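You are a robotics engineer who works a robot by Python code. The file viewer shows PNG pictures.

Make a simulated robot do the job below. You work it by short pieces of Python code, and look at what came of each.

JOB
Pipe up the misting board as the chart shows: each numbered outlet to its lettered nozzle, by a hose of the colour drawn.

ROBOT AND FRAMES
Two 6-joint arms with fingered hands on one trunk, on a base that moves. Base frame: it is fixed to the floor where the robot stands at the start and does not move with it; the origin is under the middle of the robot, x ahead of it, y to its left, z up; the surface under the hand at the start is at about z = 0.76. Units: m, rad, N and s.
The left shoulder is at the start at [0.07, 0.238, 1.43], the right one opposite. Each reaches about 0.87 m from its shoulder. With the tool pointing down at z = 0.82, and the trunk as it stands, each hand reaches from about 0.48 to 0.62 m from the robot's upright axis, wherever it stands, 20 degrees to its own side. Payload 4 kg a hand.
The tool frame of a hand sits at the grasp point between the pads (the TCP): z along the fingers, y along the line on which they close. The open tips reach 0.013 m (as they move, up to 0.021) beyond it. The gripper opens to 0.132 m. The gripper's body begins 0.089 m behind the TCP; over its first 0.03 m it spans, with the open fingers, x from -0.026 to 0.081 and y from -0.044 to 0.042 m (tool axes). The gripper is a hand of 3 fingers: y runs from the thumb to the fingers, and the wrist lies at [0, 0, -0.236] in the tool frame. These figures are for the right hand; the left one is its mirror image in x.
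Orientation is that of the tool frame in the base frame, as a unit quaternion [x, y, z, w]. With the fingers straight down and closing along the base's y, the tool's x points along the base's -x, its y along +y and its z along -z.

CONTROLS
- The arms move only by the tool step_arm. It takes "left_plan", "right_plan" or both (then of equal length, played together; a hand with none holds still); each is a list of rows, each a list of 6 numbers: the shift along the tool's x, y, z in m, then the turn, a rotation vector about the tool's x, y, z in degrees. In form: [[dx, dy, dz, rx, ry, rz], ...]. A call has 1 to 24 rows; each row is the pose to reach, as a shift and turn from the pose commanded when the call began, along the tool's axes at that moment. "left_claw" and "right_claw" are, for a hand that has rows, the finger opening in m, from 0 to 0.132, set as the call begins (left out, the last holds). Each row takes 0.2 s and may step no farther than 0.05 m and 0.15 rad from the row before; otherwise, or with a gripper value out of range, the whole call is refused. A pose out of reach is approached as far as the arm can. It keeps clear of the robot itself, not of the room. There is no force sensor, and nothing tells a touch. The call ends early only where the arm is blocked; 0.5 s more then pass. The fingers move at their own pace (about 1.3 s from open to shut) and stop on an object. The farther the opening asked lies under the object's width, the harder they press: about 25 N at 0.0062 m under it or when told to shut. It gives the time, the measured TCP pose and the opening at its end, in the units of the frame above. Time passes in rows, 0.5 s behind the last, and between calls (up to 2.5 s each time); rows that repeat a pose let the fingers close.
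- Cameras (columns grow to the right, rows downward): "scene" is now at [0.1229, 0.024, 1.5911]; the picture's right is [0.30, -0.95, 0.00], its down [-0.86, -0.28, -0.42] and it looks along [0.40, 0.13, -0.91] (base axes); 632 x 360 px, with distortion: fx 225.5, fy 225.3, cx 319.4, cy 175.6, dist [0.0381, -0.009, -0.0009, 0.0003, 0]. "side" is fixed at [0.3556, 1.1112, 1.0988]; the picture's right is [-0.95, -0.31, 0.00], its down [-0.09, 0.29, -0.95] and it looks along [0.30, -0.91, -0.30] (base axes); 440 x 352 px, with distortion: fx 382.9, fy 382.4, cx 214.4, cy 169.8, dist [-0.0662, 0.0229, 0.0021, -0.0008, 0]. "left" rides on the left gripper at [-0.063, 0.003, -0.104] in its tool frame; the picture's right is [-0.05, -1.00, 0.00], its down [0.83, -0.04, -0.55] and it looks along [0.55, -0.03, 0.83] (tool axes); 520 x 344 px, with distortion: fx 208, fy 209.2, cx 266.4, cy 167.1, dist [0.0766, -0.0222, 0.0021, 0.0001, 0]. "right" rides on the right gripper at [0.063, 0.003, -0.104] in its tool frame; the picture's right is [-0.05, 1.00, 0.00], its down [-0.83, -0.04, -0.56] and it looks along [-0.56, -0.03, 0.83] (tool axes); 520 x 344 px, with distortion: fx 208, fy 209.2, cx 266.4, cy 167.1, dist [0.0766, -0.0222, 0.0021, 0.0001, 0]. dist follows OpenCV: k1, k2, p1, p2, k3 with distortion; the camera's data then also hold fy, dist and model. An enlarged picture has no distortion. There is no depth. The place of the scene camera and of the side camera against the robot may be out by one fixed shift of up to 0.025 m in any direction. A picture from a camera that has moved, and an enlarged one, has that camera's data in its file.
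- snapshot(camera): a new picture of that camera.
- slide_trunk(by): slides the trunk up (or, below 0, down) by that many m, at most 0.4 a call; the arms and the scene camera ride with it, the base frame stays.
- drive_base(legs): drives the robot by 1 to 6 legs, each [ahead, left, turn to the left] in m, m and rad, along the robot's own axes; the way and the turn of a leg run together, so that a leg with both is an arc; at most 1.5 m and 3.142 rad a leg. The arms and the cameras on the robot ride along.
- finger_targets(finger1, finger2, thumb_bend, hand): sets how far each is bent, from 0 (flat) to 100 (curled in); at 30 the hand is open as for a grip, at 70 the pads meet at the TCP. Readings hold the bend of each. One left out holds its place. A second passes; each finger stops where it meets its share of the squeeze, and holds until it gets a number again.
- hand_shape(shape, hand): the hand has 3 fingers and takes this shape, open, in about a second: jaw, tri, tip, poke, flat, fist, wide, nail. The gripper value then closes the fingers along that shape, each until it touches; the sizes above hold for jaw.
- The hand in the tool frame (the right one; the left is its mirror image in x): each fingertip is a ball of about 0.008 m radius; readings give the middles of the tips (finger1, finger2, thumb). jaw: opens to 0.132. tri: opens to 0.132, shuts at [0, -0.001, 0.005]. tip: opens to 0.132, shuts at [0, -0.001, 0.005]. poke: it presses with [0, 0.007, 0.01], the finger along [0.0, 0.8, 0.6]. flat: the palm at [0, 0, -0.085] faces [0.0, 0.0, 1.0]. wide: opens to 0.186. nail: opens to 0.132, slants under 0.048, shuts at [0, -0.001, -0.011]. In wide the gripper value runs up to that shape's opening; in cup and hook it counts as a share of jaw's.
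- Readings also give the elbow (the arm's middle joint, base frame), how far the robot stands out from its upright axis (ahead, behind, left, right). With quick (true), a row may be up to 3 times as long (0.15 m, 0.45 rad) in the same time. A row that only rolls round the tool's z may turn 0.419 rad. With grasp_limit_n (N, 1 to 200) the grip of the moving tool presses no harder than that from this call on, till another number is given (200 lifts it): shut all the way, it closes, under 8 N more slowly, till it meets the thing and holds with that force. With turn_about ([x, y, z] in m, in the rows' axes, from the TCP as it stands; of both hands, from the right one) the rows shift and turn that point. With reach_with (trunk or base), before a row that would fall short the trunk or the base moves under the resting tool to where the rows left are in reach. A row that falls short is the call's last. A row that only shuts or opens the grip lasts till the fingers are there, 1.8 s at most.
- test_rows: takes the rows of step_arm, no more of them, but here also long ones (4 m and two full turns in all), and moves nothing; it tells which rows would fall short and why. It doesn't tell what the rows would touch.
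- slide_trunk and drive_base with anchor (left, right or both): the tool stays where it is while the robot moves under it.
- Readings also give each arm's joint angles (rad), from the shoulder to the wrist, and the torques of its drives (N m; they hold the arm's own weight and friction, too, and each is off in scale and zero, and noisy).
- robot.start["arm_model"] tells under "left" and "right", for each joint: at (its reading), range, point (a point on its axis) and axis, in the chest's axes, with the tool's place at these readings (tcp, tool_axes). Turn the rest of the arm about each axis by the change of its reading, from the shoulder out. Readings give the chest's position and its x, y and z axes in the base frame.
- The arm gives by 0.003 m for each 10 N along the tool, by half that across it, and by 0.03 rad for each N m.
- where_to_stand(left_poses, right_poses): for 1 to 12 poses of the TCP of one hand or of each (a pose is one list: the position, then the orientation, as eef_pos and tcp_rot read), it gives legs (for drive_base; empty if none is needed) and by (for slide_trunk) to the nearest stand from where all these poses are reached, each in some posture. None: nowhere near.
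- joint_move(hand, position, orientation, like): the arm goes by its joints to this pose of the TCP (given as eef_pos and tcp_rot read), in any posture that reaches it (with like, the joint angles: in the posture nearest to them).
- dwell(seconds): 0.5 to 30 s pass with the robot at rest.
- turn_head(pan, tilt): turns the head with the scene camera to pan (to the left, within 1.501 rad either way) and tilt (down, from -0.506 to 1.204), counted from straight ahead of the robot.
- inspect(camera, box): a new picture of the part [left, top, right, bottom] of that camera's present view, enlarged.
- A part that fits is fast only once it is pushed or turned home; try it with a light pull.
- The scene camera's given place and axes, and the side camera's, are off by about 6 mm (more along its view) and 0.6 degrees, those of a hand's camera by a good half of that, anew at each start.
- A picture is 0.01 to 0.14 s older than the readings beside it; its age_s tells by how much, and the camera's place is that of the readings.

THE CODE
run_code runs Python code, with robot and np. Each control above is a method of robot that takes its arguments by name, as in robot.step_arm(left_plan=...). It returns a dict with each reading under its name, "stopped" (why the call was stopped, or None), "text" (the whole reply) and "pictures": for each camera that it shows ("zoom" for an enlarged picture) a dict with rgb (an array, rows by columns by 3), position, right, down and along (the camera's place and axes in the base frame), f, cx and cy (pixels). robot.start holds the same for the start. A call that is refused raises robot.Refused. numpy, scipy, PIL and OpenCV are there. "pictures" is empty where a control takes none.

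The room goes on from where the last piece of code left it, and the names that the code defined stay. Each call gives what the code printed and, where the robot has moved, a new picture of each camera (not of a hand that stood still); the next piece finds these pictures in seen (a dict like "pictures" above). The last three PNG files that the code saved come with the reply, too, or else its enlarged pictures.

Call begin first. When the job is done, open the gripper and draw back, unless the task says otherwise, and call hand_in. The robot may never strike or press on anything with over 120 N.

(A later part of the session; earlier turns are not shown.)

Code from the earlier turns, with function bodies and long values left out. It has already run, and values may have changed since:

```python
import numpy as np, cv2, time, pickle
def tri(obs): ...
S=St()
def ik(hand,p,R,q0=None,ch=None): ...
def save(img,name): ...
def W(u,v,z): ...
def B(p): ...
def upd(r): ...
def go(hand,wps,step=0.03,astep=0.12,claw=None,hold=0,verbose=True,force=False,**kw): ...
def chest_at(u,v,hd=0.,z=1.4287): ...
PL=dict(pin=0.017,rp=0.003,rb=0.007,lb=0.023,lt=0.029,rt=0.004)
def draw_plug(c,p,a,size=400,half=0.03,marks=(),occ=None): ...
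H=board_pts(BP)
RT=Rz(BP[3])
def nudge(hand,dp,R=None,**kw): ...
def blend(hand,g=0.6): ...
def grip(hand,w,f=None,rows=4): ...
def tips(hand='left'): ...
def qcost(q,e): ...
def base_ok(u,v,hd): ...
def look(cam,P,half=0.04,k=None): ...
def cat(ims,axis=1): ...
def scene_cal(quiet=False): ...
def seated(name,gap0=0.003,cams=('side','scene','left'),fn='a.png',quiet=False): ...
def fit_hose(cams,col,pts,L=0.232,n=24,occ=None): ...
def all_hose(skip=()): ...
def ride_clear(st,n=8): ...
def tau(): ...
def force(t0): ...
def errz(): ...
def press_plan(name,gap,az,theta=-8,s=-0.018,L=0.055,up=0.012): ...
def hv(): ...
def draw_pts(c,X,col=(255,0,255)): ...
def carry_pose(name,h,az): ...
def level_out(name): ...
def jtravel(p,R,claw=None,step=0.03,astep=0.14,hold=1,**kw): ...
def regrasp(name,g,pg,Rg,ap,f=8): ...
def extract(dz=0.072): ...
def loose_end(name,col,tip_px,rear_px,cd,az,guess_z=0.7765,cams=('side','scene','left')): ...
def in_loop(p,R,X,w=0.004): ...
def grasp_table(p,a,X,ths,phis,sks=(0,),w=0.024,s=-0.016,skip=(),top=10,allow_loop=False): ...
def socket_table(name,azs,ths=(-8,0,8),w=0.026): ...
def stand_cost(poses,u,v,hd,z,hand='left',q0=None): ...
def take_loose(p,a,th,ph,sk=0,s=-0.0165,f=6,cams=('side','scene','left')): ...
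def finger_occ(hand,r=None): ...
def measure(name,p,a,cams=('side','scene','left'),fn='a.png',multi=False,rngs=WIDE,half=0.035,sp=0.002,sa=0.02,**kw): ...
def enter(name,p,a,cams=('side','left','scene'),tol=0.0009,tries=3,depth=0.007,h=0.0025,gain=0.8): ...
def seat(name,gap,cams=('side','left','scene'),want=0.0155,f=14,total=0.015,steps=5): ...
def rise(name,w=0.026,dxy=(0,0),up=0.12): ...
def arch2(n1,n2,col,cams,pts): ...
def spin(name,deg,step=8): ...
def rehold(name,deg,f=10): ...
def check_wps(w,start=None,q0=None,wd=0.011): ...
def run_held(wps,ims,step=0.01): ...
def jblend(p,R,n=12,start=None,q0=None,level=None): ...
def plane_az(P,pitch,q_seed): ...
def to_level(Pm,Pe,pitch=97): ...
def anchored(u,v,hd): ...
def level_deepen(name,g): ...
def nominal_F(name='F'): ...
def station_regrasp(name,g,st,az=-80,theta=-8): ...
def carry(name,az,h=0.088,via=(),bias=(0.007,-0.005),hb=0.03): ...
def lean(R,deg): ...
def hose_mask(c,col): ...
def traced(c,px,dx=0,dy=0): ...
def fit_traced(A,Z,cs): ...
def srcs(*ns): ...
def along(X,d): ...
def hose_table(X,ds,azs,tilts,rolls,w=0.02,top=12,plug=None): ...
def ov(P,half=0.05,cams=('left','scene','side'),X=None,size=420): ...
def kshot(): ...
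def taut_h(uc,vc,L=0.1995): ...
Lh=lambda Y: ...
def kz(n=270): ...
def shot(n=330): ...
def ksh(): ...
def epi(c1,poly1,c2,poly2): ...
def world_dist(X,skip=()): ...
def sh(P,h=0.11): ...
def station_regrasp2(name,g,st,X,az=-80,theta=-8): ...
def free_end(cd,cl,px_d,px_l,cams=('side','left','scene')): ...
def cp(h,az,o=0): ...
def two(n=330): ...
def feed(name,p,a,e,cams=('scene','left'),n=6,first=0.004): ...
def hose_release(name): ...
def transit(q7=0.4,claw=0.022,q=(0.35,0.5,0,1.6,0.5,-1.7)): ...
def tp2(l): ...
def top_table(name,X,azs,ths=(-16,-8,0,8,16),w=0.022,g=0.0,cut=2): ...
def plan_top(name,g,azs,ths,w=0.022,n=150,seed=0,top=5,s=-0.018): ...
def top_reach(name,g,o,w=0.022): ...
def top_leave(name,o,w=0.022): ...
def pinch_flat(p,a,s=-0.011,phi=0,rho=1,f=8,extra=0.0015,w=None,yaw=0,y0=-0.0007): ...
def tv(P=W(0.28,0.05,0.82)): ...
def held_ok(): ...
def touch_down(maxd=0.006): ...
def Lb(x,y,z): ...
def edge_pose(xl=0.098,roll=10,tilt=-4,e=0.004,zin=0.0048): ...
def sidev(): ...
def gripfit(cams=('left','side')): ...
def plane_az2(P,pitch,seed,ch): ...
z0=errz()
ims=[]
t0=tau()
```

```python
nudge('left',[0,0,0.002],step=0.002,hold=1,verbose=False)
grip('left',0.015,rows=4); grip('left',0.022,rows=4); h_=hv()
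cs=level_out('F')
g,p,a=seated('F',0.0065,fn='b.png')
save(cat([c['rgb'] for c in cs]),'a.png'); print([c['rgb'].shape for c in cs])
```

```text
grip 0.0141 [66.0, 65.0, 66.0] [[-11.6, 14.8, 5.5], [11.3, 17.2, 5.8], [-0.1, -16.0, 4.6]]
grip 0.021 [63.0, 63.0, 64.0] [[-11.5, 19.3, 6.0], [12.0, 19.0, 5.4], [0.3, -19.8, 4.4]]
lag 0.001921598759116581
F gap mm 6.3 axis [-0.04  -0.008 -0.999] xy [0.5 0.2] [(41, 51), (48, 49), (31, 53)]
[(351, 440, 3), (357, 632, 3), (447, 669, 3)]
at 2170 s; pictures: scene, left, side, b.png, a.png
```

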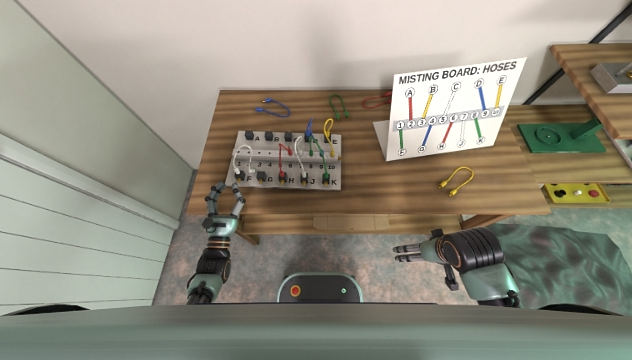

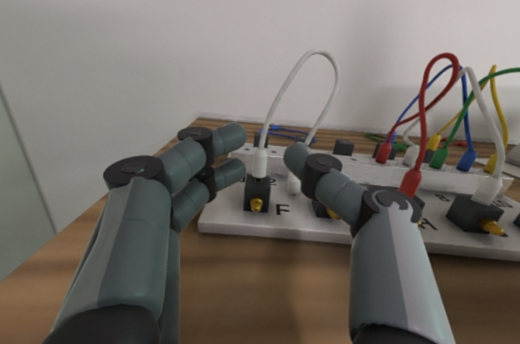

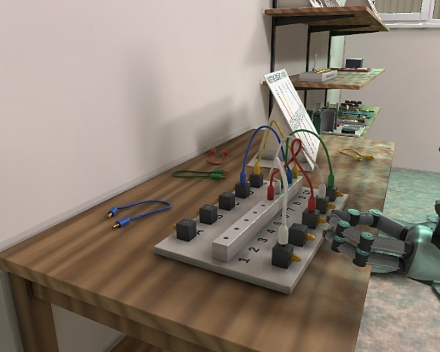

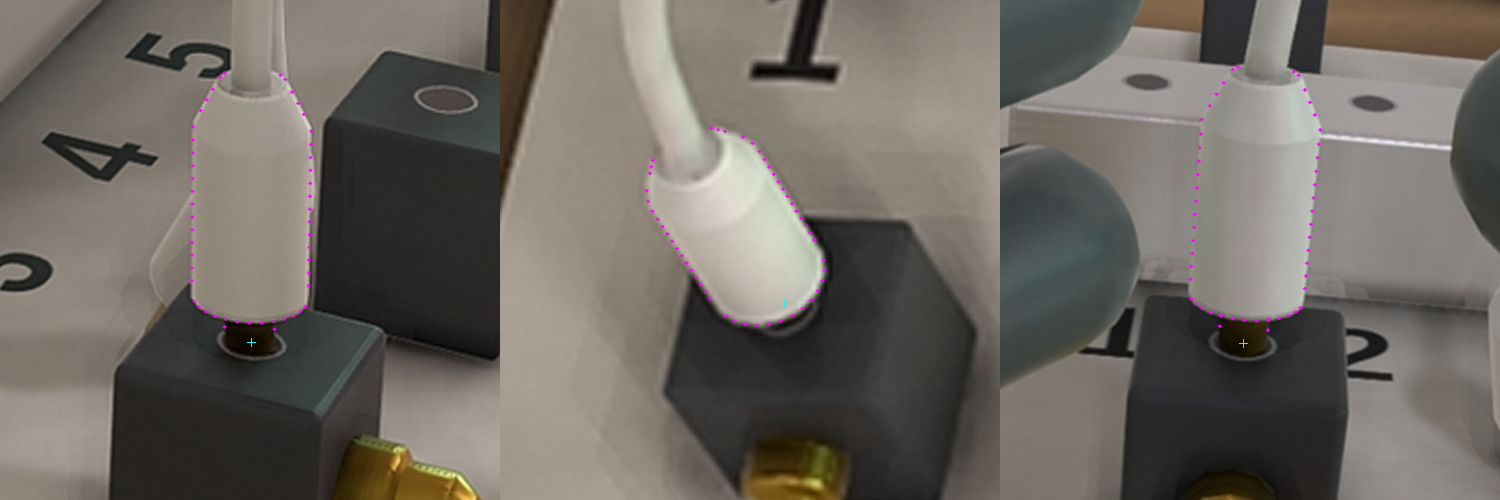

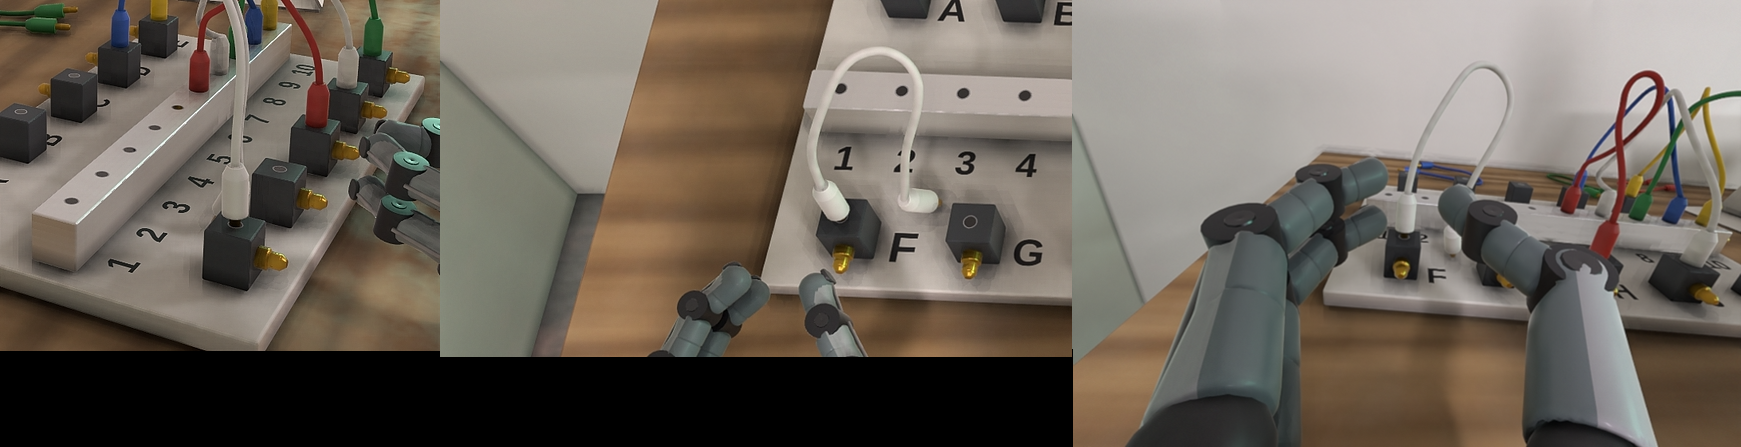

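```python
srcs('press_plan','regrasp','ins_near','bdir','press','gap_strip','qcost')
cS,cC,cL=cs
fr,res=tri([(cC,(905-440,203)),(cL,(1458-1072,228))]); ap_,r2=tri([(cC,(880-440,50)),(cL,(1482-1072,65))]); print(B(fr),res,B(ap_),r2)
top=p-a*0.028
tC=traced(cC,[(824,187),(814,150),(822,105),(845,66),(878,50),(908,62),(919,92),(912,140),(905,200)],dx=440)
tL=traced(cL,[(1409,194),(1415,160),(1435,112),(1460,77),(1484,65),(1504,80),(1509,110),(1497,150),(1478,182)],dx=1072)
X=fit_hose([tC,tL],'white',[top,top+[0,0,0.04],ap_,(ap_+fr)/2+RT@np.array([0,-0.015,0]),fr],occ=[(np.zeros(3),0.001)])
print(B(X[::6])); d=B(X[24])-B(X[0]); d2=B(X[-1])-B(X[0]); print('heading',np.degrees(np.arctan2(d[1],d[0])),np.degrees(np.arctan2(d2[1],d2[0])))
save(cat([draw_pts(c,X) for c in cs]),'a.png')
```

```text
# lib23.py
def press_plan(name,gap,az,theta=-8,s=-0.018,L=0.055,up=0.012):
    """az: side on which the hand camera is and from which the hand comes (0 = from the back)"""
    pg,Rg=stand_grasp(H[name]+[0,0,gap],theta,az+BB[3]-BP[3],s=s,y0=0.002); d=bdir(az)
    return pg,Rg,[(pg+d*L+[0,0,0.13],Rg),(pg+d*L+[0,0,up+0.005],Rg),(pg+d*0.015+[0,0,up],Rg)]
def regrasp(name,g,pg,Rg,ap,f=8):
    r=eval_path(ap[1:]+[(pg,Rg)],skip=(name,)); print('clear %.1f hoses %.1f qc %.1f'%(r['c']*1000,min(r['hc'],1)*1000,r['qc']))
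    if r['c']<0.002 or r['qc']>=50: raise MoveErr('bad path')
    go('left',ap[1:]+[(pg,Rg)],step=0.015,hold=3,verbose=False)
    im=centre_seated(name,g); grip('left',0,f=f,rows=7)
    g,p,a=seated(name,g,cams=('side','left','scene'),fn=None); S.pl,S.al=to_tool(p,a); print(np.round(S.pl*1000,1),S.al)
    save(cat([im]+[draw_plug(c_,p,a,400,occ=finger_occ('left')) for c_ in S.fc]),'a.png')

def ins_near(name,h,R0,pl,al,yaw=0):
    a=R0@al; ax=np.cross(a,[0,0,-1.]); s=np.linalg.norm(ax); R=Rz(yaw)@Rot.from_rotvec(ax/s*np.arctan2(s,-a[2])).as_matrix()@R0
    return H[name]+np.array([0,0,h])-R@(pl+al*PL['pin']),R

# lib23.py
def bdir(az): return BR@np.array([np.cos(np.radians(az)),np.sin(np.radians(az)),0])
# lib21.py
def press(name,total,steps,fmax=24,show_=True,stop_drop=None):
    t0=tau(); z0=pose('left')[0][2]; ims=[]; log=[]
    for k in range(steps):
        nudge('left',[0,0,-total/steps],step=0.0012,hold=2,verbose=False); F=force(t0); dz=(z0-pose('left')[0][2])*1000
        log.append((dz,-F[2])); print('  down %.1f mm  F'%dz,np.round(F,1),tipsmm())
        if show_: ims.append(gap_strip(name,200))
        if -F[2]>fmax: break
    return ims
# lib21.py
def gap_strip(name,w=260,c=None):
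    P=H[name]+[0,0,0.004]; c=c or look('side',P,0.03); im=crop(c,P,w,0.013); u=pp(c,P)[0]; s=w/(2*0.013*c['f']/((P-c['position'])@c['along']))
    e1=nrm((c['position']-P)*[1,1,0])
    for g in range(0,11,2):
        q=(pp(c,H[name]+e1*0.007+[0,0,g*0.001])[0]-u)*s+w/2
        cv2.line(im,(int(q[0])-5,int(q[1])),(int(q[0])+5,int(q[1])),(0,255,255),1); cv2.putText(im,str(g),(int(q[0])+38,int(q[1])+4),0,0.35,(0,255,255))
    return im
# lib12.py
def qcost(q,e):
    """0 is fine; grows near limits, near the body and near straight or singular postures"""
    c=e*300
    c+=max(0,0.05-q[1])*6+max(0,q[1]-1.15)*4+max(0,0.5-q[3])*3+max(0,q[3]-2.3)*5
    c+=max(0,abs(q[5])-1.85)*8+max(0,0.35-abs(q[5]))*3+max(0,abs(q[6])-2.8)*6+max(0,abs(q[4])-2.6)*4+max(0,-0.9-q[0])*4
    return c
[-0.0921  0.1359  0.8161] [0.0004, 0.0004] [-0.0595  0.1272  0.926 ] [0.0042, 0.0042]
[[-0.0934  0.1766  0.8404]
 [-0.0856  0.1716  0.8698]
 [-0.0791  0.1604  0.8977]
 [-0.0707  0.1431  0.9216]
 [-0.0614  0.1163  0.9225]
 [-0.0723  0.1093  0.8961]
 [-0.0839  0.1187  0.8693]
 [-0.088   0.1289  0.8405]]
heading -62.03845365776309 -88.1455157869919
at 2170 s; pictures: a.png
```

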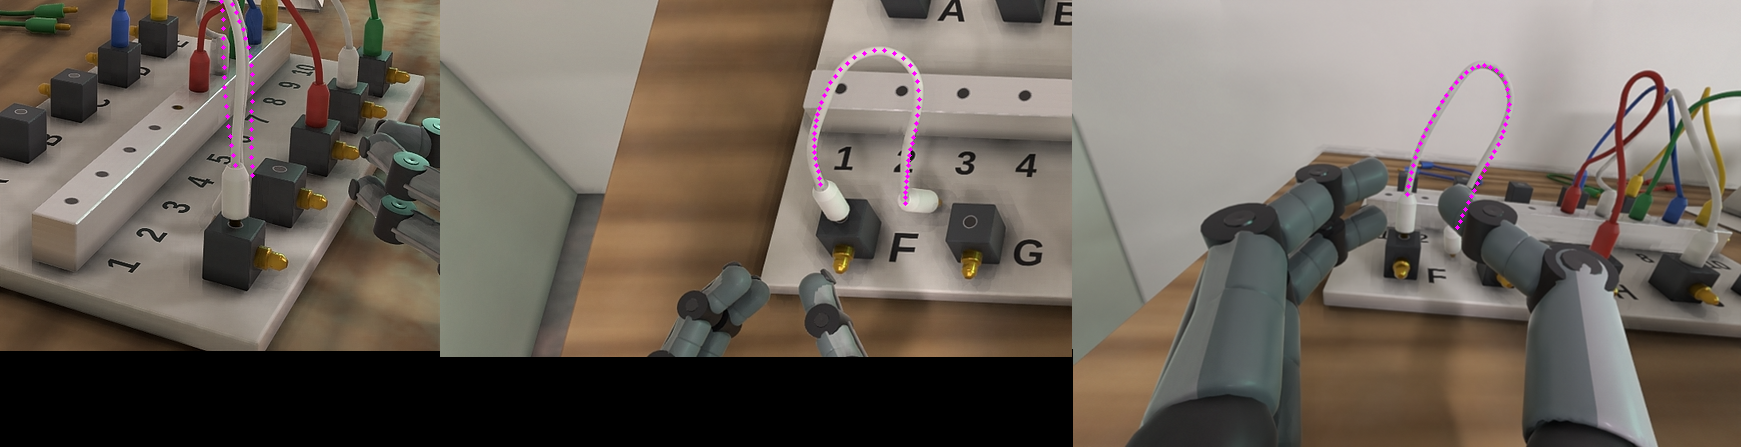

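```python
hp=all_hose(); HOSES['cur']=X
pgC,RgC,_=press_plan('C',0.0,-15)
out=[]
for az in (100,112):
  pg,Rg,ap=press_plan('F',g,az)
  for u in (-0.51,-0.56):
    for v in (-0.2,-0.3,-0.36,-0.42,-0.48):
      for hd in (-15,0,12):
        if not base_ok(u,v,hd): continue
        for z in (1.34,1.39):
          ch=chest_at(u,v,hd,z)
          for q7 in (2.7,-2.7):
            cs_=[];q=[0.3,0.5,0,1.3,0.3,-1.5,q7]
            for P_,R_ in [(pg,Rg),ap[1],(ap[0][0]-[0,0,0.02],Rg)]:
                q,e,m=ik('left',P_,R_,q,ch); cs_.append(qcost(q,e))
                if len(cs_)==1: qg=q
                if cs_[-1]>3: break
            if max(cs_)<1.2:
                cC_,qs=stand_cost([(pgC,RgC)],u,v,hd,z); out.append((round(max(cs_),2),round(cC_,2),az,u,v,hd,z,np.round(qg,2).tolist()))
for o in sorted(out,key=lambda o:o[0]+o[1]*0.5)[:25]: print(o)
```

```text
(0.0, np.float64(0.65), 112, -0.51, -0.2, 0, 1.34, [-0.06, 0.6, 0.0, 1.71, 0.72, -1.57, -2.72])
(np.float64(0.12), np.float64(0.5), 100, -0.51, -0.42, 0, 1.34, [0.19, 0.87, 0.0, 1.01, 1.0, -1.44, 2.82])
(np.float64(0.12), np.float64(0.81), 112, -0.51, -0.2, 0, 1.39, [-0.04, 0.51, 0.0, 1.56, 0.64, -1.48, -2.82])
(np.float64(0.86), 0.0, 112, -0.51, -0.3, 0, 1.34, [-0.04, 0.81, 0.0, 1.49, 0.95, -1.44, -2.88])
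(np.float64(0.98), np.float64(0.65), 100, -0.51, -0.2, 0, 1.34, [-0.03, 0.58, 0.0, 1.69, 0.72, -1.61, -2.94])
(np.float64(1.02), np.float64(2.39), 100, -0.51, -0.36, 0, 1.39, [0.12, 0.74, 0.0, 1.09, 0.9, -1.37, 2.92])
(np.float64(0.1), np.float64(4.65), 112, -0.56, -0.2, 0, 1.34, [0.13, 0.49, 0.0, 1.53, 0.63, -1.62, -2.81])
(np.float64(0.32), np.float64(5.37), 100, -0.51, -0.42, 0, 1.39, [0.29, 0.77, 0.0, 0.78, 0.9, -1.34, 2.7])
(np.float64(0.29), np.float64(6.52), 100, -0.51, -0.36, 12, 1.34, [0.42, 0.5, 0.0, 1.09, 0.58, -1.61, 2.84])
(np.float64(1.12), np.float64(5.37), 112, -0.51, -0.42, 0, 1.39, [0.25, 0.78, 0.0, 0.83, 0.93, -1.31, 2.92])
(np.float64(0.82), np.float64(6.4), 100, -0.56, -0.36, 0, 1.34, [0.3, 0.72, 0.0, 1.05, 0.82, -1.51, 2.92])
(np.float64(0.27), np.float64(8.83), 100, -0.51, -0.42, 12, 1.34, [0.59, 0.55, 0.0, 0.79, 0.58, -1.52, 2.67])
(np.float64(0.63), np.float64(8.83), 112, -0.51, -0.42, 12, 1.34, [0.55, 0.56, 0.0, 0.84, 0.61, -1.51, 2.89])
(np.float64(0.65), np.float64(9.36), 112, -0.56, -0.2, 0, 1.39, [0.14, 0.43, 0.0, 1.38, 0.57, -1.5, -2.89])
(np.float64(0.95), np.float64(9.25), 112, -0.56, -0.42, 0, 1.34, [0.44, 0.76, 0.0, 0.78, 0.83, -1.43, 2.93])
(0.0, np.float64(11.24), 100, -0.51, -0.36, 12, 1.39, [0.46, 0.45, 0.0, 0.89, 0.53, -1.46, 2.76])
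(np.float64(0.37), np.float64(11.12), 100, -0.56, -0.36, 0, 1.39, [0.37, 0.65, 0.0, 0.84, 0.75, -1.39, 2.82])
(np.float64(0.87), np.float64(10.15), 100, -0.51, -0.3, 12, 1.39, [0.34, 0.37, 0.0, 1.12, 0.49, -1.53, 2.89])
(0.0, np.float64(15.71), 100, -0.56, -0.36, 12, 1.34, [0.64, 0.41, 0.0, 0.79, 0.46, -1.54, 2.77])
(np.float64(0.78), np.float64(14.68), 100, -0.56, -0.3, 12, 1.34, [0.51, 0.34, 0.0, 1.05, 0.43, -1.62, 2.9])
(np.float64(0.39), np.float64(19.33), 100, -0.56, -0.3, 12, 1.39, [0.55, 0.3, 0.0, 0.84, 0.4, -1.46, 2.84])
(np.float64(0.93), np.float64(20.39), 112, -0.56, -0.36, 12, 1.39, [0.69, 0.38, 0.0, 0.55, 0.44, -1.33, 2.9])
at 2170 s; pictures: none, as the robot has not moved
```

```python
station_regrasp2('F',g,(-0.51,-0.43,0,1.34),X,az=104)
save(tv(H['F']+[0,0,0.06]),'b.png')
```

```text
jroute try 0 clear 106.4 hoses 42.7 qc 0.96 [-0.28  0.6   0.    2.4   0.51 -1.38  1.76]
left B [-0.1717  0.158   0.9853] err mm [-1.7 -1.9  0.3] deg [ 0.21 -0.03  0.26] w 0.0266 q [-0.28  0.56  0.    2.41  0.48 -1.4   1.74]
base B [-0.5101 -0.4277] hd 0.26
route try 0 clear 113.1 hoses 15.0 qc 0.00 [ 0.26  1.08  0.    1.02  1.16 -1.59  2.86]
left B [-0.102   0.2319  0.9428] err mm [ 2.1  0.8 -2.1] deg [-0.06  0.14  0.04] w 0.0263 q [ 0.24  1.09  0.    1.04  1.17 -1.59  2.87]
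clear 15.0 hoses 10.3 qc 0.0
  off [-0.3 -0.9 -1.9] [(42, 51)]
  off [0.9 0.3 1. ] [(38, 51)]
  off [ 0.4 -0.2 -0.3] [(39, 51)]
grip 0.0027 [70.0, 68.0, 70.0] [[-11.7, 9.7, 5.0], [12.1, 12.5, 5.4], [0.8, -9.8, 3.5]]
F gap mm 6.29 axis [ 0.022  0.018 -1.   ] xy [ 0.  -0.1] [(23, 35), (21, 28), (19, 19)]
[-1.5  4.1 22.2] [-0.1531 -0.0273  0.9878]
at 2191 s; pictures: scene, right, left, side, a.png, b.png
```

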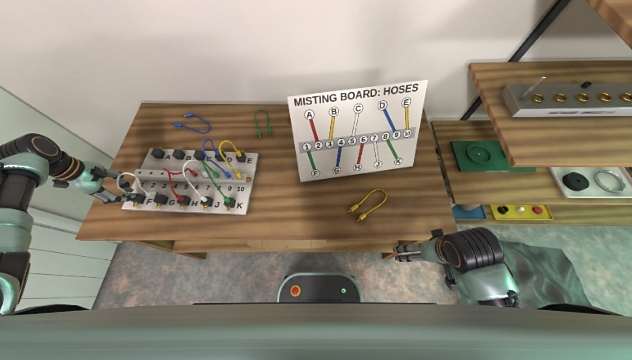

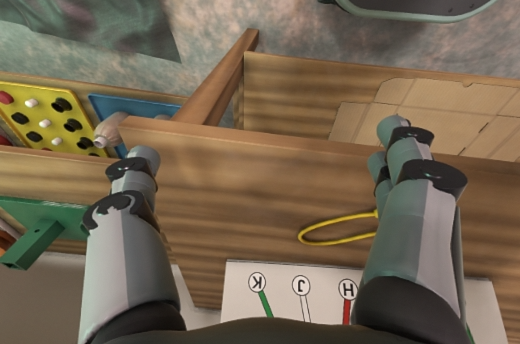

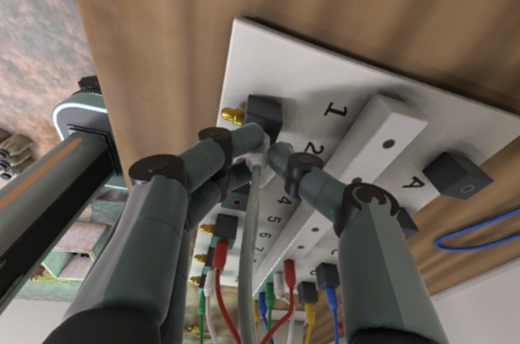

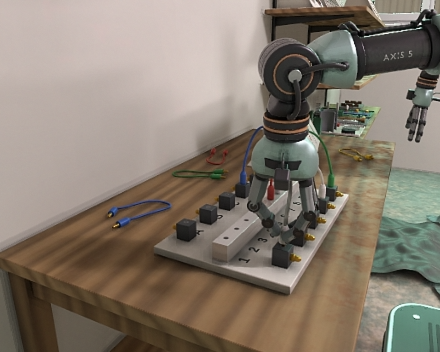

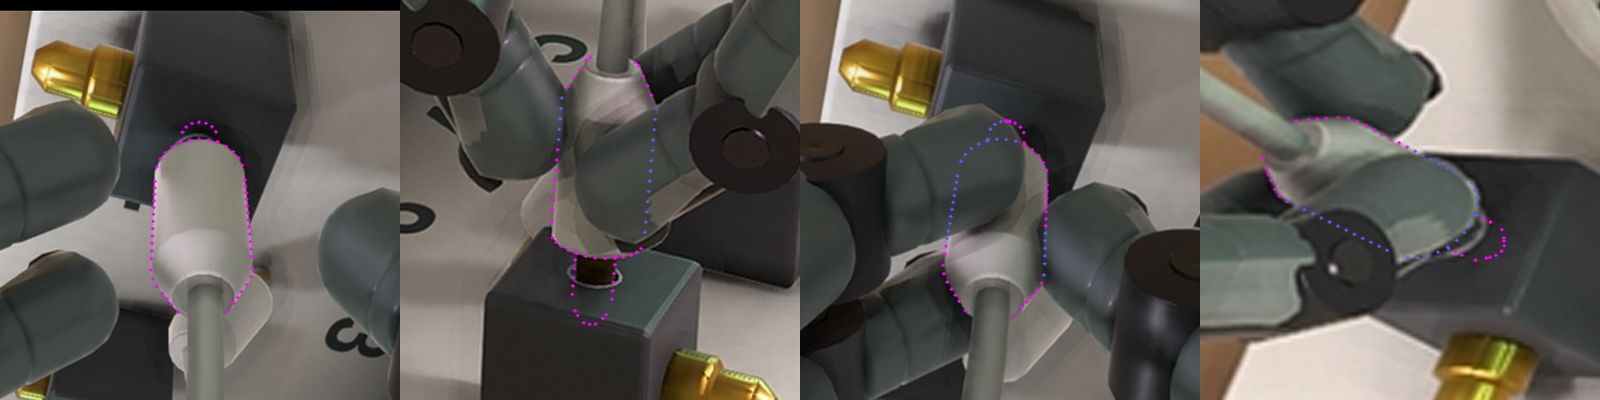

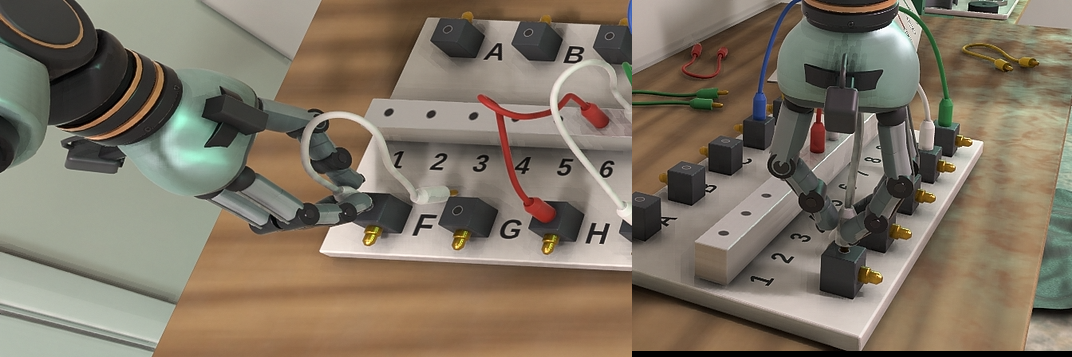

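```python
p,a=extract(); print(S.pl*1000,S.al)
HOSES.pop('cur',None)
def cp(u,v,h,az):
    P,R=carry_pose('C',h,az); return P+W(u,v,0)-H['C']*[1,1,0],R
via=[cp(-0.04,0.165,0.095,90),cp(0.02,0.15,0.095,40),cp(0.05,0.13,0.095,-10),cp(0.07,0.09,0.095,-26)]
r=check_wps(via,wd=0.006)
save(tv(H['F']+[0,0,0.1]),'b.png')
```

```text
plug B [-0.0958  0.1746  0.8846] axis [ 0.051 -0.026 -0.998] inl [(45, 51), (13, 23), (38, 45)] shift [[-0.7, 0.4], [-0.1, -0.4]]
tool p [-0.3  4.4 22.8] a [-0.1044 -0.0477  0.9934] theta 6.6 z at x=0: 20.3
tips s [-16.6 -18.9 -18.2] r [13.4 12.7 14.2]
[-0.2591  4.3588 22.7505] [-0.1044 -0.0477  0.9934]
clear 90.5 hoses 114.2 qc 0.0 [ 0.82  0.45  0.    0.82  0.2  -1.72  0.75]
at 2196 s; pictures: scene, left, side, b.png
```

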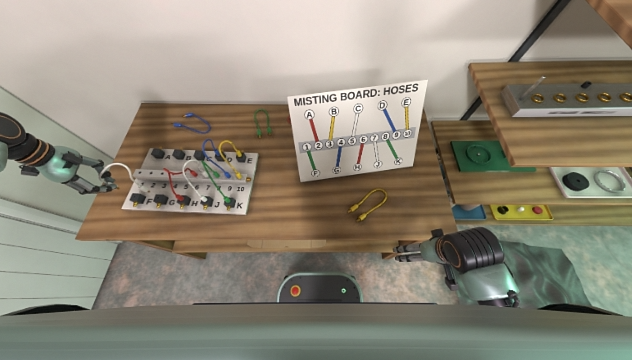

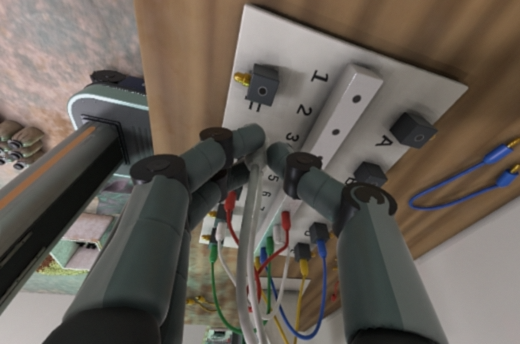

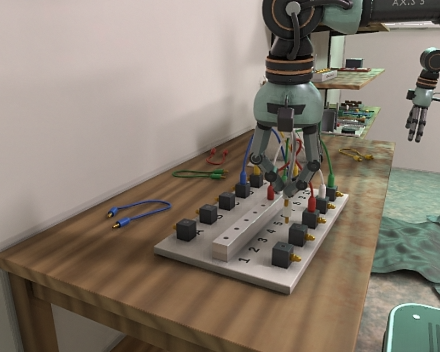

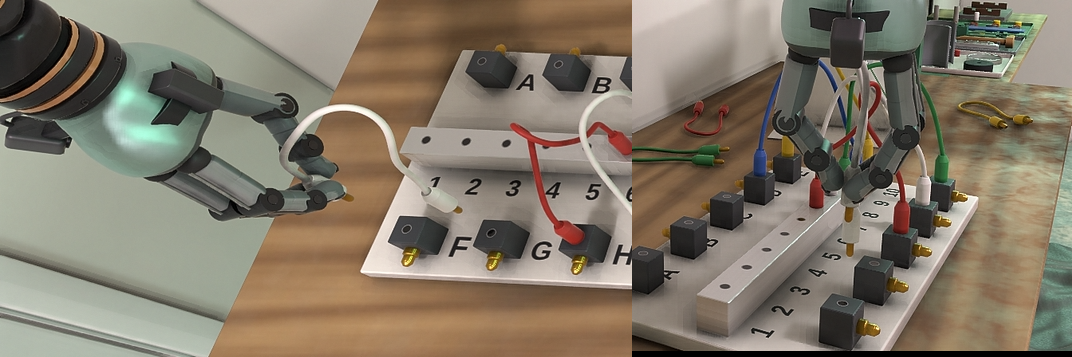

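```python
Pv=H['F']+[0,0,0.1]; c1=look('scene',Pv,0.14); c2=look('side',Pv,0.12)
ft,res=tri([(c1,(460,211)),(c2,(218,257))]); d=(ft-(p+a*PL['pin']))@RT; print(d,res,np.degrees(np.arctan2(d[1],d[0])),np.hypot(*d[:2]))
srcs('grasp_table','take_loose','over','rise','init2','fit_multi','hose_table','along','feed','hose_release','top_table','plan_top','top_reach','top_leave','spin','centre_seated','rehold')
save(c2['rgb'][:40,:40],'a.png')
```

```text
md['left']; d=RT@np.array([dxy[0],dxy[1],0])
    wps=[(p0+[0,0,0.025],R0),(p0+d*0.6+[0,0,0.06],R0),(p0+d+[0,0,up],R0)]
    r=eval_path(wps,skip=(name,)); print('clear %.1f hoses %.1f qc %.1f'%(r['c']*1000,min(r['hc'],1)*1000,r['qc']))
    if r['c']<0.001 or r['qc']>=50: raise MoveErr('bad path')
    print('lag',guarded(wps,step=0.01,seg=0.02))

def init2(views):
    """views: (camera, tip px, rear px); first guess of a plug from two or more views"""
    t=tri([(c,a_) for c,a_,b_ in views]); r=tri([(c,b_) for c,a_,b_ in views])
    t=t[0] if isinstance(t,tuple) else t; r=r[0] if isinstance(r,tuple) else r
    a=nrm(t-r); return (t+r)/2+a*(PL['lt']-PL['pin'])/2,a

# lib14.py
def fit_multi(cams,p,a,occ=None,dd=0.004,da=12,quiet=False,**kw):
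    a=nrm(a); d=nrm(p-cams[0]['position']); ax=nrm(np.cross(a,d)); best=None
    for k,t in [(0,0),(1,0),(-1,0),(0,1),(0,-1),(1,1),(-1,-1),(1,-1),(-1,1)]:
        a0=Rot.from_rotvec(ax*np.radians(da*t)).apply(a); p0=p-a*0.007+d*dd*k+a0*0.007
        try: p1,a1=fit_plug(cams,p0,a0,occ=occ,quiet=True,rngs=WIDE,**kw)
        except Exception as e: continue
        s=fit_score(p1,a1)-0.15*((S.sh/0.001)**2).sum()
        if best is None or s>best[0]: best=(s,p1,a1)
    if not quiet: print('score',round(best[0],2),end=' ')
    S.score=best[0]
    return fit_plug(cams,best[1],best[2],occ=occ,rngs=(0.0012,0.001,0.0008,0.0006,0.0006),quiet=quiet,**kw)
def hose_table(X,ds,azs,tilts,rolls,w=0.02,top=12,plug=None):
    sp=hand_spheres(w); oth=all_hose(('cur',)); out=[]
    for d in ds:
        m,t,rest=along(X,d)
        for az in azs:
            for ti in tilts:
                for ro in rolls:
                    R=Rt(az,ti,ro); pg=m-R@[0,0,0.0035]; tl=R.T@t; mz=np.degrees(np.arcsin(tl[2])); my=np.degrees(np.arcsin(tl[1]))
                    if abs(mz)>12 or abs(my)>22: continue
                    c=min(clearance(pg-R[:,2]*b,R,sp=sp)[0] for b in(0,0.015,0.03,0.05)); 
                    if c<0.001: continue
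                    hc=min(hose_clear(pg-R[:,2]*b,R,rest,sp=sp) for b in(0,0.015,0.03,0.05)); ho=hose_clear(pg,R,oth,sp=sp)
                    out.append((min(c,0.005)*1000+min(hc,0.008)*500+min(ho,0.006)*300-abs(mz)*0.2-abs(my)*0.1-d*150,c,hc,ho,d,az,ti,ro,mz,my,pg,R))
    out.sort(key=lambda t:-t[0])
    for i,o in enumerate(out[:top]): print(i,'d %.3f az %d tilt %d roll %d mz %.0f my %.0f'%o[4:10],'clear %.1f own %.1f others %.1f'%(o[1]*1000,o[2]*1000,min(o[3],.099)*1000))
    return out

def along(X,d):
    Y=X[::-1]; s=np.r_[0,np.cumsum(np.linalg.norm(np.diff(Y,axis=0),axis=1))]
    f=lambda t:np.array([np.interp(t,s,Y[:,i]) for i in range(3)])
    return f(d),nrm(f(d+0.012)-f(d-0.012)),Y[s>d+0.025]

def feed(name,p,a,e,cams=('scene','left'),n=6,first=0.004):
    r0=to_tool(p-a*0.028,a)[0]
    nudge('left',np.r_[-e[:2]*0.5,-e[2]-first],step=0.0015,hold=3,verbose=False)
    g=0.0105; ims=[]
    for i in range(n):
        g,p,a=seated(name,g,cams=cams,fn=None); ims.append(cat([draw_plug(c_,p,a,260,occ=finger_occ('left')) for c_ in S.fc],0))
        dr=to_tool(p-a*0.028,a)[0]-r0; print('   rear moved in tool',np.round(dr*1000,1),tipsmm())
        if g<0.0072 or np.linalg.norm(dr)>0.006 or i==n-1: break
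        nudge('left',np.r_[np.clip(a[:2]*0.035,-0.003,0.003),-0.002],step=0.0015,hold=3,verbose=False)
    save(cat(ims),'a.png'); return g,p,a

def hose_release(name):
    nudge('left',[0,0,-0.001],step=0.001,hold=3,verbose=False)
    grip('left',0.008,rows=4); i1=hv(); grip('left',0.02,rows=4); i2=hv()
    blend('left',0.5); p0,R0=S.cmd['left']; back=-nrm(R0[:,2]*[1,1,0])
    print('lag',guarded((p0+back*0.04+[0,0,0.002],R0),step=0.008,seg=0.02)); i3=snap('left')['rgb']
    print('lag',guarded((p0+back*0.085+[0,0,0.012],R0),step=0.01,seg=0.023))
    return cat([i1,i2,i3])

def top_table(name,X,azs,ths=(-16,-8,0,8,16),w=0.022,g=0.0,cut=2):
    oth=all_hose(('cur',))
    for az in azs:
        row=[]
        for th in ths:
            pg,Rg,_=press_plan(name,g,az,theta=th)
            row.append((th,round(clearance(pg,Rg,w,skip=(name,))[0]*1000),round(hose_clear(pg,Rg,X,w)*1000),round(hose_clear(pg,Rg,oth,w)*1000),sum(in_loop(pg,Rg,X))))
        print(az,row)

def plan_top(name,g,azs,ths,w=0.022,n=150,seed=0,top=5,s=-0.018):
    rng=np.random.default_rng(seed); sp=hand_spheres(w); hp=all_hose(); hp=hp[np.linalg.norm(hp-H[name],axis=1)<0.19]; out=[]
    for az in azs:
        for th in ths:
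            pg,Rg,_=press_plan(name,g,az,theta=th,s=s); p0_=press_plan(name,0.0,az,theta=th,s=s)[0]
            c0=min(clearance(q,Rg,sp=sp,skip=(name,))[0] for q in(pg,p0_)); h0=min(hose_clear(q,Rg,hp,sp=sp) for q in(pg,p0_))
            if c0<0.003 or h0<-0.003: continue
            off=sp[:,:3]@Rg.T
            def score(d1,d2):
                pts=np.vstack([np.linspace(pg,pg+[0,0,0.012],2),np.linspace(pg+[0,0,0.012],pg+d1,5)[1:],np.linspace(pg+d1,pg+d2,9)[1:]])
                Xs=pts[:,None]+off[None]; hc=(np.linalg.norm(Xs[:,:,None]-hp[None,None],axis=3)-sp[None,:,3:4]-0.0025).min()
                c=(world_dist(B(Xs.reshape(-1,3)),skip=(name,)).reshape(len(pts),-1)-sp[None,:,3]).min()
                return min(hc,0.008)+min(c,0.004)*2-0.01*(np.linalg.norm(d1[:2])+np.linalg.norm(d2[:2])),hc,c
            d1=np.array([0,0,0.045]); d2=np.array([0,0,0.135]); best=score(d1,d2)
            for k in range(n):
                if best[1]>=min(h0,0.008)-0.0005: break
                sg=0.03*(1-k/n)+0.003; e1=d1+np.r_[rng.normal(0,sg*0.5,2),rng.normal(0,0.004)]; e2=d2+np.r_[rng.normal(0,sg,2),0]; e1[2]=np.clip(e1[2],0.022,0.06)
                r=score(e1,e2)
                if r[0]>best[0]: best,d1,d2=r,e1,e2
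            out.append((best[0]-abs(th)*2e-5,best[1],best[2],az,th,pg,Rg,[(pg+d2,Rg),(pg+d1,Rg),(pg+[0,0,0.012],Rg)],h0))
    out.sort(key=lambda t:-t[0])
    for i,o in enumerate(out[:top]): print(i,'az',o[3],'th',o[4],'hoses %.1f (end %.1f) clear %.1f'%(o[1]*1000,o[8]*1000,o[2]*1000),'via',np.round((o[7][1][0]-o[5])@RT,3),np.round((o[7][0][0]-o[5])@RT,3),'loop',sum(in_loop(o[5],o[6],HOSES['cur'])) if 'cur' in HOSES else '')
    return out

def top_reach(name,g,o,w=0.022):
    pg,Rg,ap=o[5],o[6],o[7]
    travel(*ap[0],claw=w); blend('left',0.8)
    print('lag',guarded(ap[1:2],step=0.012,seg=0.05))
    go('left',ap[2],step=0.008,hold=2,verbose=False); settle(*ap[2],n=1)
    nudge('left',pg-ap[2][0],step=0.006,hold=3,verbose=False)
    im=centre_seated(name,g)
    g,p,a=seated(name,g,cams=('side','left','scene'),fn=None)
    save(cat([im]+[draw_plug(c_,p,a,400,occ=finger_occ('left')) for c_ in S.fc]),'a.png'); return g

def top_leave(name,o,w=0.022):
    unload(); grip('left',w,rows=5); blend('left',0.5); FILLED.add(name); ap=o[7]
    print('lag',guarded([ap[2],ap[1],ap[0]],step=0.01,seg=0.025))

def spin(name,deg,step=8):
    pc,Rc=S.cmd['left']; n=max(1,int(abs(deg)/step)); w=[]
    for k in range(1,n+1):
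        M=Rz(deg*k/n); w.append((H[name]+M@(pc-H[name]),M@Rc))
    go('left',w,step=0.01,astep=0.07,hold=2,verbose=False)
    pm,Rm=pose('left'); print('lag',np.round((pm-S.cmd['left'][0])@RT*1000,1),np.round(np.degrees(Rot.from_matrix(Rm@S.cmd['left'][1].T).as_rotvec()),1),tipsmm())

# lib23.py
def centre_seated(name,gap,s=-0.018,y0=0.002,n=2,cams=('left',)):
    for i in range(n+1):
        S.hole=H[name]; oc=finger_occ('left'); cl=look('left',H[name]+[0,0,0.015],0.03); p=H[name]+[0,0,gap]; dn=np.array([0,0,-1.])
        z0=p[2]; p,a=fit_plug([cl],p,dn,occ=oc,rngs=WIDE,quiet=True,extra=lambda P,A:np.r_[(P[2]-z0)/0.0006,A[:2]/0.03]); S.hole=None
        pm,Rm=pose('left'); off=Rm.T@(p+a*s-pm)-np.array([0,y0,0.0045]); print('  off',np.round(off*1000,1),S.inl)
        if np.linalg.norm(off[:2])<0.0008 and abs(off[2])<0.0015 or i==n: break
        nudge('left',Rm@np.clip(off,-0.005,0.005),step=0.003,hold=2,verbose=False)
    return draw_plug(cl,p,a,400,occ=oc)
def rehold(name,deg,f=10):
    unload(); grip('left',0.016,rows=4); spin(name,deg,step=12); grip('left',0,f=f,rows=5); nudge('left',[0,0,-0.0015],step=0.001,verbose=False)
at 2196 s; pictures: a.png
```

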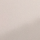

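```python
print(d,res,np.degrees(np.arctan2(d[1],d[0])),np.hypot(*d[:2]))
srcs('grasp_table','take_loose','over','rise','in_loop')
```

```text
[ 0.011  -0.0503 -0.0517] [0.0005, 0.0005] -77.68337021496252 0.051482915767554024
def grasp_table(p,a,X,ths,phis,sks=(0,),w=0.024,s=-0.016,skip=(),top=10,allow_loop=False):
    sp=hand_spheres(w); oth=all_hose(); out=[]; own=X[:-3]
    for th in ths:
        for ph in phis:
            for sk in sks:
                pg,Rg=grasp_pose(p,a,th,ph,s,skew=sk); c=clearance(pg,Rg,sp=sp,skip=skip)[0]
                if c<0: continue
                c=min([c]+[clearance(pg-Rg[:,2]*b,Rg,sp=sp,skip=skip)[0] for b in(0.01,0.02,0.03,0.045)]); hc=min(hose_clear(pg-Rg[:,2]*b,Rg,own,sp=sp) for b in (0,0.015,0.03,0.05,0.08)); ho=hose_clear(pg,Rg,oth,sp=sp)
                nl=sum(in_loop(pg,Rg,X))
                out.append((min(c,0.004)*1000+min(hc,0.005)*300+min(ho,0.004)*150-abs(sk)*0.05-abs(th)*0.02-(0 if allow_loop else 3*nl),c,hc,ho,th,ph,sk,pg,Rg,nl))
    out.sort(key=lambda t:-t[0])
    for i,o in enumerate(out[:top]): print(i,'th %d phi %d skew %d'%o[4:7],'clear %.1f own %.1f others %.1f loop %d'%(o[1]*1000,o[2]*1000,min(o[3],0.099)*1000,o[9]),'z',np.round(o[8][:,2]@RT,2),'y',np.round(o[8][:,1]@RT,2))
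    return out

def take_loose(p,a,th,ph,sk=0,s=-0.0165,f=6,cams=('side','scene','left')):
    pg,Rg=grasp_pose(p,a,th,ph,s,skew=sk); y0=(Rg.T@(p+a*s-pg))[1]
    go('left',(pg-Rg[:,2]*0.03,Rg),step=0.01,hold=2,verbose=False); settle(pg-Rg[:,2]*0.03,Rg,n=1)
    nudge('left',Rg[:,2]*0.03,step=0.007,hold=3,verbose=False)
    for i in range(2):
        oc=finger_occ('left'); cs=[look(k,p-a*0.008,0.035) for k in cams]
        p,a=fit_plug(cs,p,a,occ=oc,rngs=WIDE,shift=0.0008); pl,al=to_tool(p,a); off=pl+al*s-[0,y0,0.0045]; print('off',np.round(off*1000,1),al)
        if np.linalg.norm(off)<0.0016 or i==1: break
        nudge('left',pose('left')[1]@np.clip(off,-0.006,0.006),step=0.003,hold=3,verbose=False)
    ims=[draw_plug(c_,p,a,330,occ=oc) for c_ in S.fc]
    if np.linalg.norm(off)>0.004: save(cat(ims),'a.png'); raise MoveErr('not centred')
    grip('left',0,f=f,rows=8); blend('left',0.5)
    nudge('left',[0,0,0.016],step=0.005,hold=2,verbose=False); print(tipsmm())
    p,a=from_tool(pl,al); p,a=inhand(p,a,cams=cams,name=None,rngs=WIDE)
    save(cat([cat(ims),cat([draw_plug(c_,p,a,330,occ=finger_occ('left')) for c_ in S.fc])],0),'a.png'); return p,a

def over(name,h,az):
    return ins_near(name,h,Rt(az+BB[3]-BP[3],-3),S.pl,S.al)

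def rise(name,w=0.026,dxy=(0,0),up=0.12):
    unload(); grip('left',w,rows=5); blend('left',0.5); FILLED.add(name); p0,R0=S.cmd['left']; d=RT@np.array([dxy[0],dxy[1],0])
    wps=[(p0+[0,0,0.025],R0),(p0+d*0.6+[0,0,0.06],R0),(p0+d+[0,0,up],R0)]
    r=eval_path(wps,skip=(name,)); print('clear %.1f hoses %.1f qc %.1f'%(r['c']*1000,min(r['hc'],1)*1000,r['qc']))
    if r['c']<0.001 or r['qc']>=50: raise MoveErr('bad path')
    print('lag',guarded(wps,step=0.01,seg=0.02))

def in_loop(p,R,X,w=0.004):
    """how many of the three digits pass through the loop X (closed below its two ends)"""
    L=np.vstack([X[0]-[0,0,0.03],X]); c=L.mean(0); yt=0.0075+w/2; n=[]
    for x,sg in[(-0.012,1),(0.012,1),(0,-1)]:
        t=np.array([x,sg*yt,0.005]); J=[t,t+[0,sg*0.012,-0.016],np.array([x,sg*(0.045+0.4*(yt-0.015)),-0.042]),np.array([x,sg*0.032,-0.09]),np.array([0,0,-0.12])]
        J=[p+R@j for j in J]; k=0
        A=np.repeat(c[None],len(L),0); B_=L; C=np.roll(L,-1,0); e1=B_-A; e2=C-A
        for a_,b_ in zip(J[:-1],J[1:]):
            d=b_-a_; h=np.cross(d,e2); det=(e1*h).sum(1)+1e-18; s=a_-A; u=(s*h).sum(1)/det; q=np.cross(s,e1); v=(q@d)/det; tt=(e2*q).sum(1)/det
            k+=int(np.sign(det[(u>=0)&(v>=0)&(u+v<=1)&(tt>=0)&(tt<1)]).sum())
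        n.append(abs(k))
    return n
at 2196 s; pictures: none, as the robot has not moved
```

```python
via=[cp(-0.04,0.165,0.095,90),cp(0.02,0.15,0.095,40),cp(0.05,0.13,0.095,-10),cp(0.07,0.09,0.095,-24)]
p,a,e=carry('C',-24,via=via)
save(cat([draw_plug(c_,p,a,400,occ=finger_occ('left'),marks=[H['C']]) for c_ in S.fc]),'a.png'); save(tv(H['C']+[0,0,0.04]),'b.png')
```

```text
clear 7.5 hoses 19.8 qc 50.0 [ 0.78  0.29  0.    0.6   0.1  -1.46  0.88]
Traceback (most recent call last):
  File "code386", line 2, in <module>
    p,a,e=carry('C',-24,via=via)
          ~~~~~^^^^^^^^^^^^^^^^^
  File "code208", line 7, in carry
    if r['c']<0.001 or r['qc']>=50: raise MoveErr('bad path')
                                    ^^^^^^^^^^^^^^^^^^^^^^^^^
MoveErr: bad path
at 2196 s; pictures: none, as the robot has not moved
```

```python
ps=[carry_pose('C',0.088,-24),carry_pose('C',0.011,-24),carry_pose('C',-0.02,-24)]
for st in [(-0.51,-0.43,0,1.30),(-0.51,-0.36,0,1.34),(-0.51,-0.36,0,1.31),(-0.50,-0.30,0,1.34),(-0.50,-0.30,0,1.32),(-0.49,-0.36,-8,1.33)]:
    c,qs=stand_cost(ps,*st); print(st,round(c,2),np.round(qs[-1],2),ride_clear(st))
```

```text
(-0.51, -0.43, 0, 1.3) 0.54 [ 0.72  0.33  0.    0.81  0.15 -1.6   0.88] [np.float64(0.02985862918834378), np.float64(0.12427491881636205)]
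(-0.51, -0.36, 0, 1.34) 0.29 [ 0.67  0.2   0.    0.8   0.06 -1.55  0.97] [np.float64(0.06305283347358767), np.float64(0.1278661499238922)]
(-0.51, -0.36, 0, 1.31) 0.92 [ 0.65  0.21  0.    0.93  0.07 -1.65  0.98] [np.float64(0.037140325217251746), np.float64(0.1276709564965513)]
(-0.5, -0.3, 0, 1.34) 0.78 [ 0.59  0.1   0.    0.96 -0.01 -1.62  1.05] [np.float64(0.06032691737719689), np.float64(0.1278661499238922)]
(-0.5, -0.3, 0, 1.32) 1.21 [ 0.58  0.1   0.    1.03 -0.01 -1.69  1.05] [np.float64(0.04112693136485921), np.float64(0.1276709564965513)]
(-0.49, -0.36, -8, 1.33) 0.97 [ 0.4   0.42  0.    1.18  0.29 -1.68  1.09] [np.float64(0.06073828815362747), np.float64(0.06922837815679274)]
at 2196 s; pictures: none, as the robot has not moved
```

```python
go('left',via[:3],step=0.02,astep=0.08,hold=2)
anchored(-0.505,-0.365,0); scene_cal(quiet=True)
p,a,e=carry('C',-24,via=[cp(0.07,0.09,0.095,-24)])
save(cat([draw_plug(c_,p,a,400,occ=finger_occ('left'),marks=[H['C']]) for c_ in S.fc]),'a.png'); save(tv(H['C']+[0,0,0.04]),'b.png')
```

```text
left B [0.0513 0.123  0.9372] err mm [ 0.4 -1.2 -0.3] deg [-0.23 -0.01 -0.26] w 0.0034 q [ 0.83  0.53  0.    0.76  0.25 -1.71  0.96]
None [-0.508 -0.365  0.145  1.339] [0.052  0.124  0.9389] [ 0.69  0.47  0.    1.04  0.27 -1.85  1.09]
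clear 7.5 hoses 19.8 qc 0.0 [ 0.67  0.2   0.    0.84  0.06 -1.57  0.98]
tip-hole mm [-0.76 -1.82 11.48] axis [-0.02   0.023] vs hand [ 0.2 -1.   1.3] [(45, 49), (10, 20), (33, 42)] [2, 0, 3]
at 2213 s; pictures: scene, right, left, side, a.png, b.png
```

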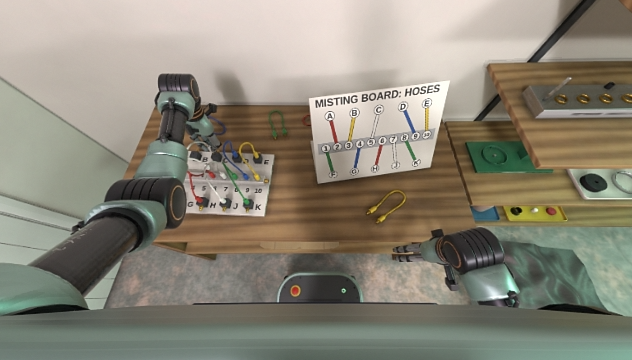

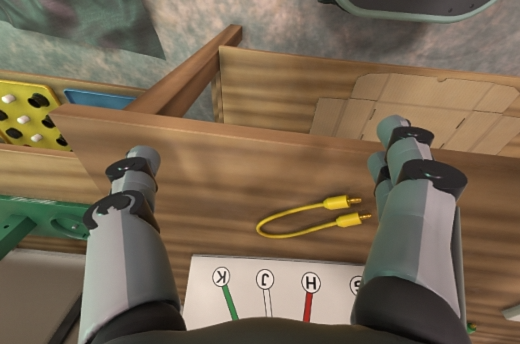

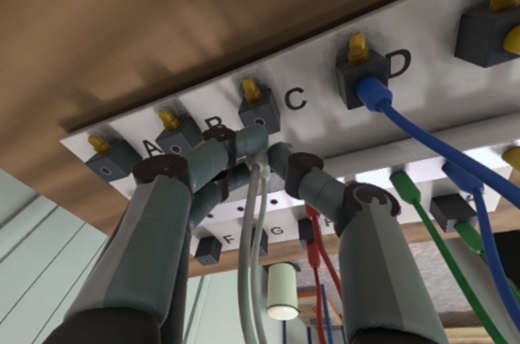

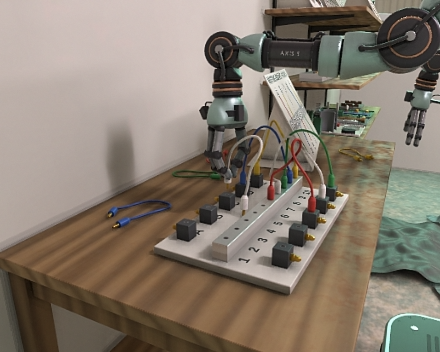

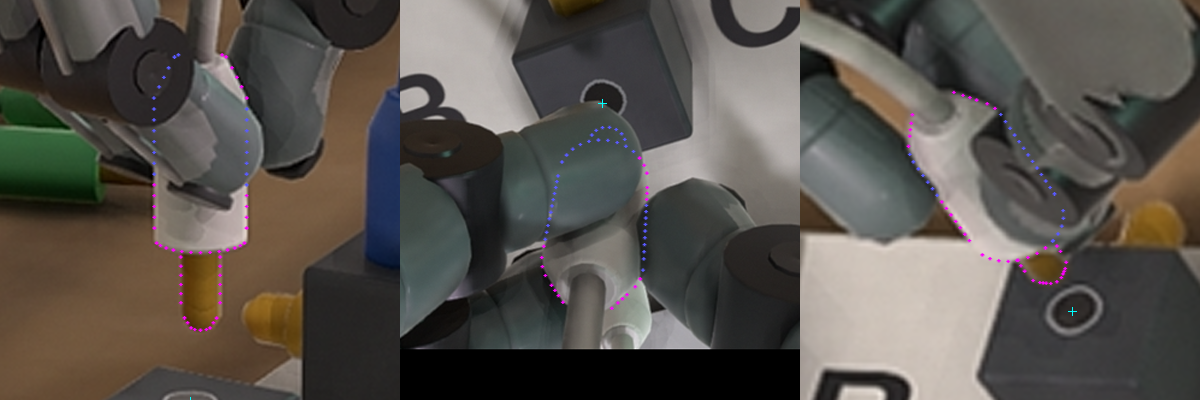

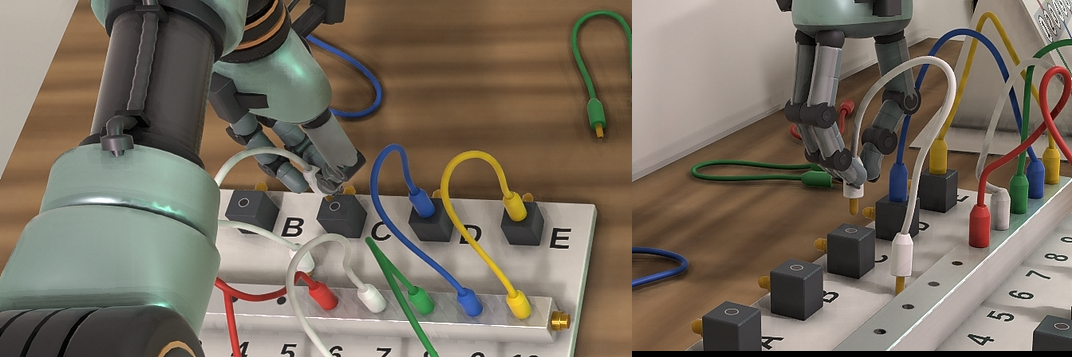

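```python
g,p,a=enter('C',p,a); save(tv(H['C']+[0,0,0.04]),'b.png')
```

```text
tip-hole mm [ 0.59 -0.08  2.  ] axis [ 0.002 -0.012] vs hand [ 0.6 -0.9 -0.5] [(42, 49), (10, 26), (25, 35)] [2, 0, 3]
lag change -0.3 gap by the hand 6.7 [[-11.7, 5.8, 4.5], [11.5, 10.5, 4.6], [0.7, -8.8, 4.2]]
at 2216 s; pictures: scene, left, side, a.png, b.png
```

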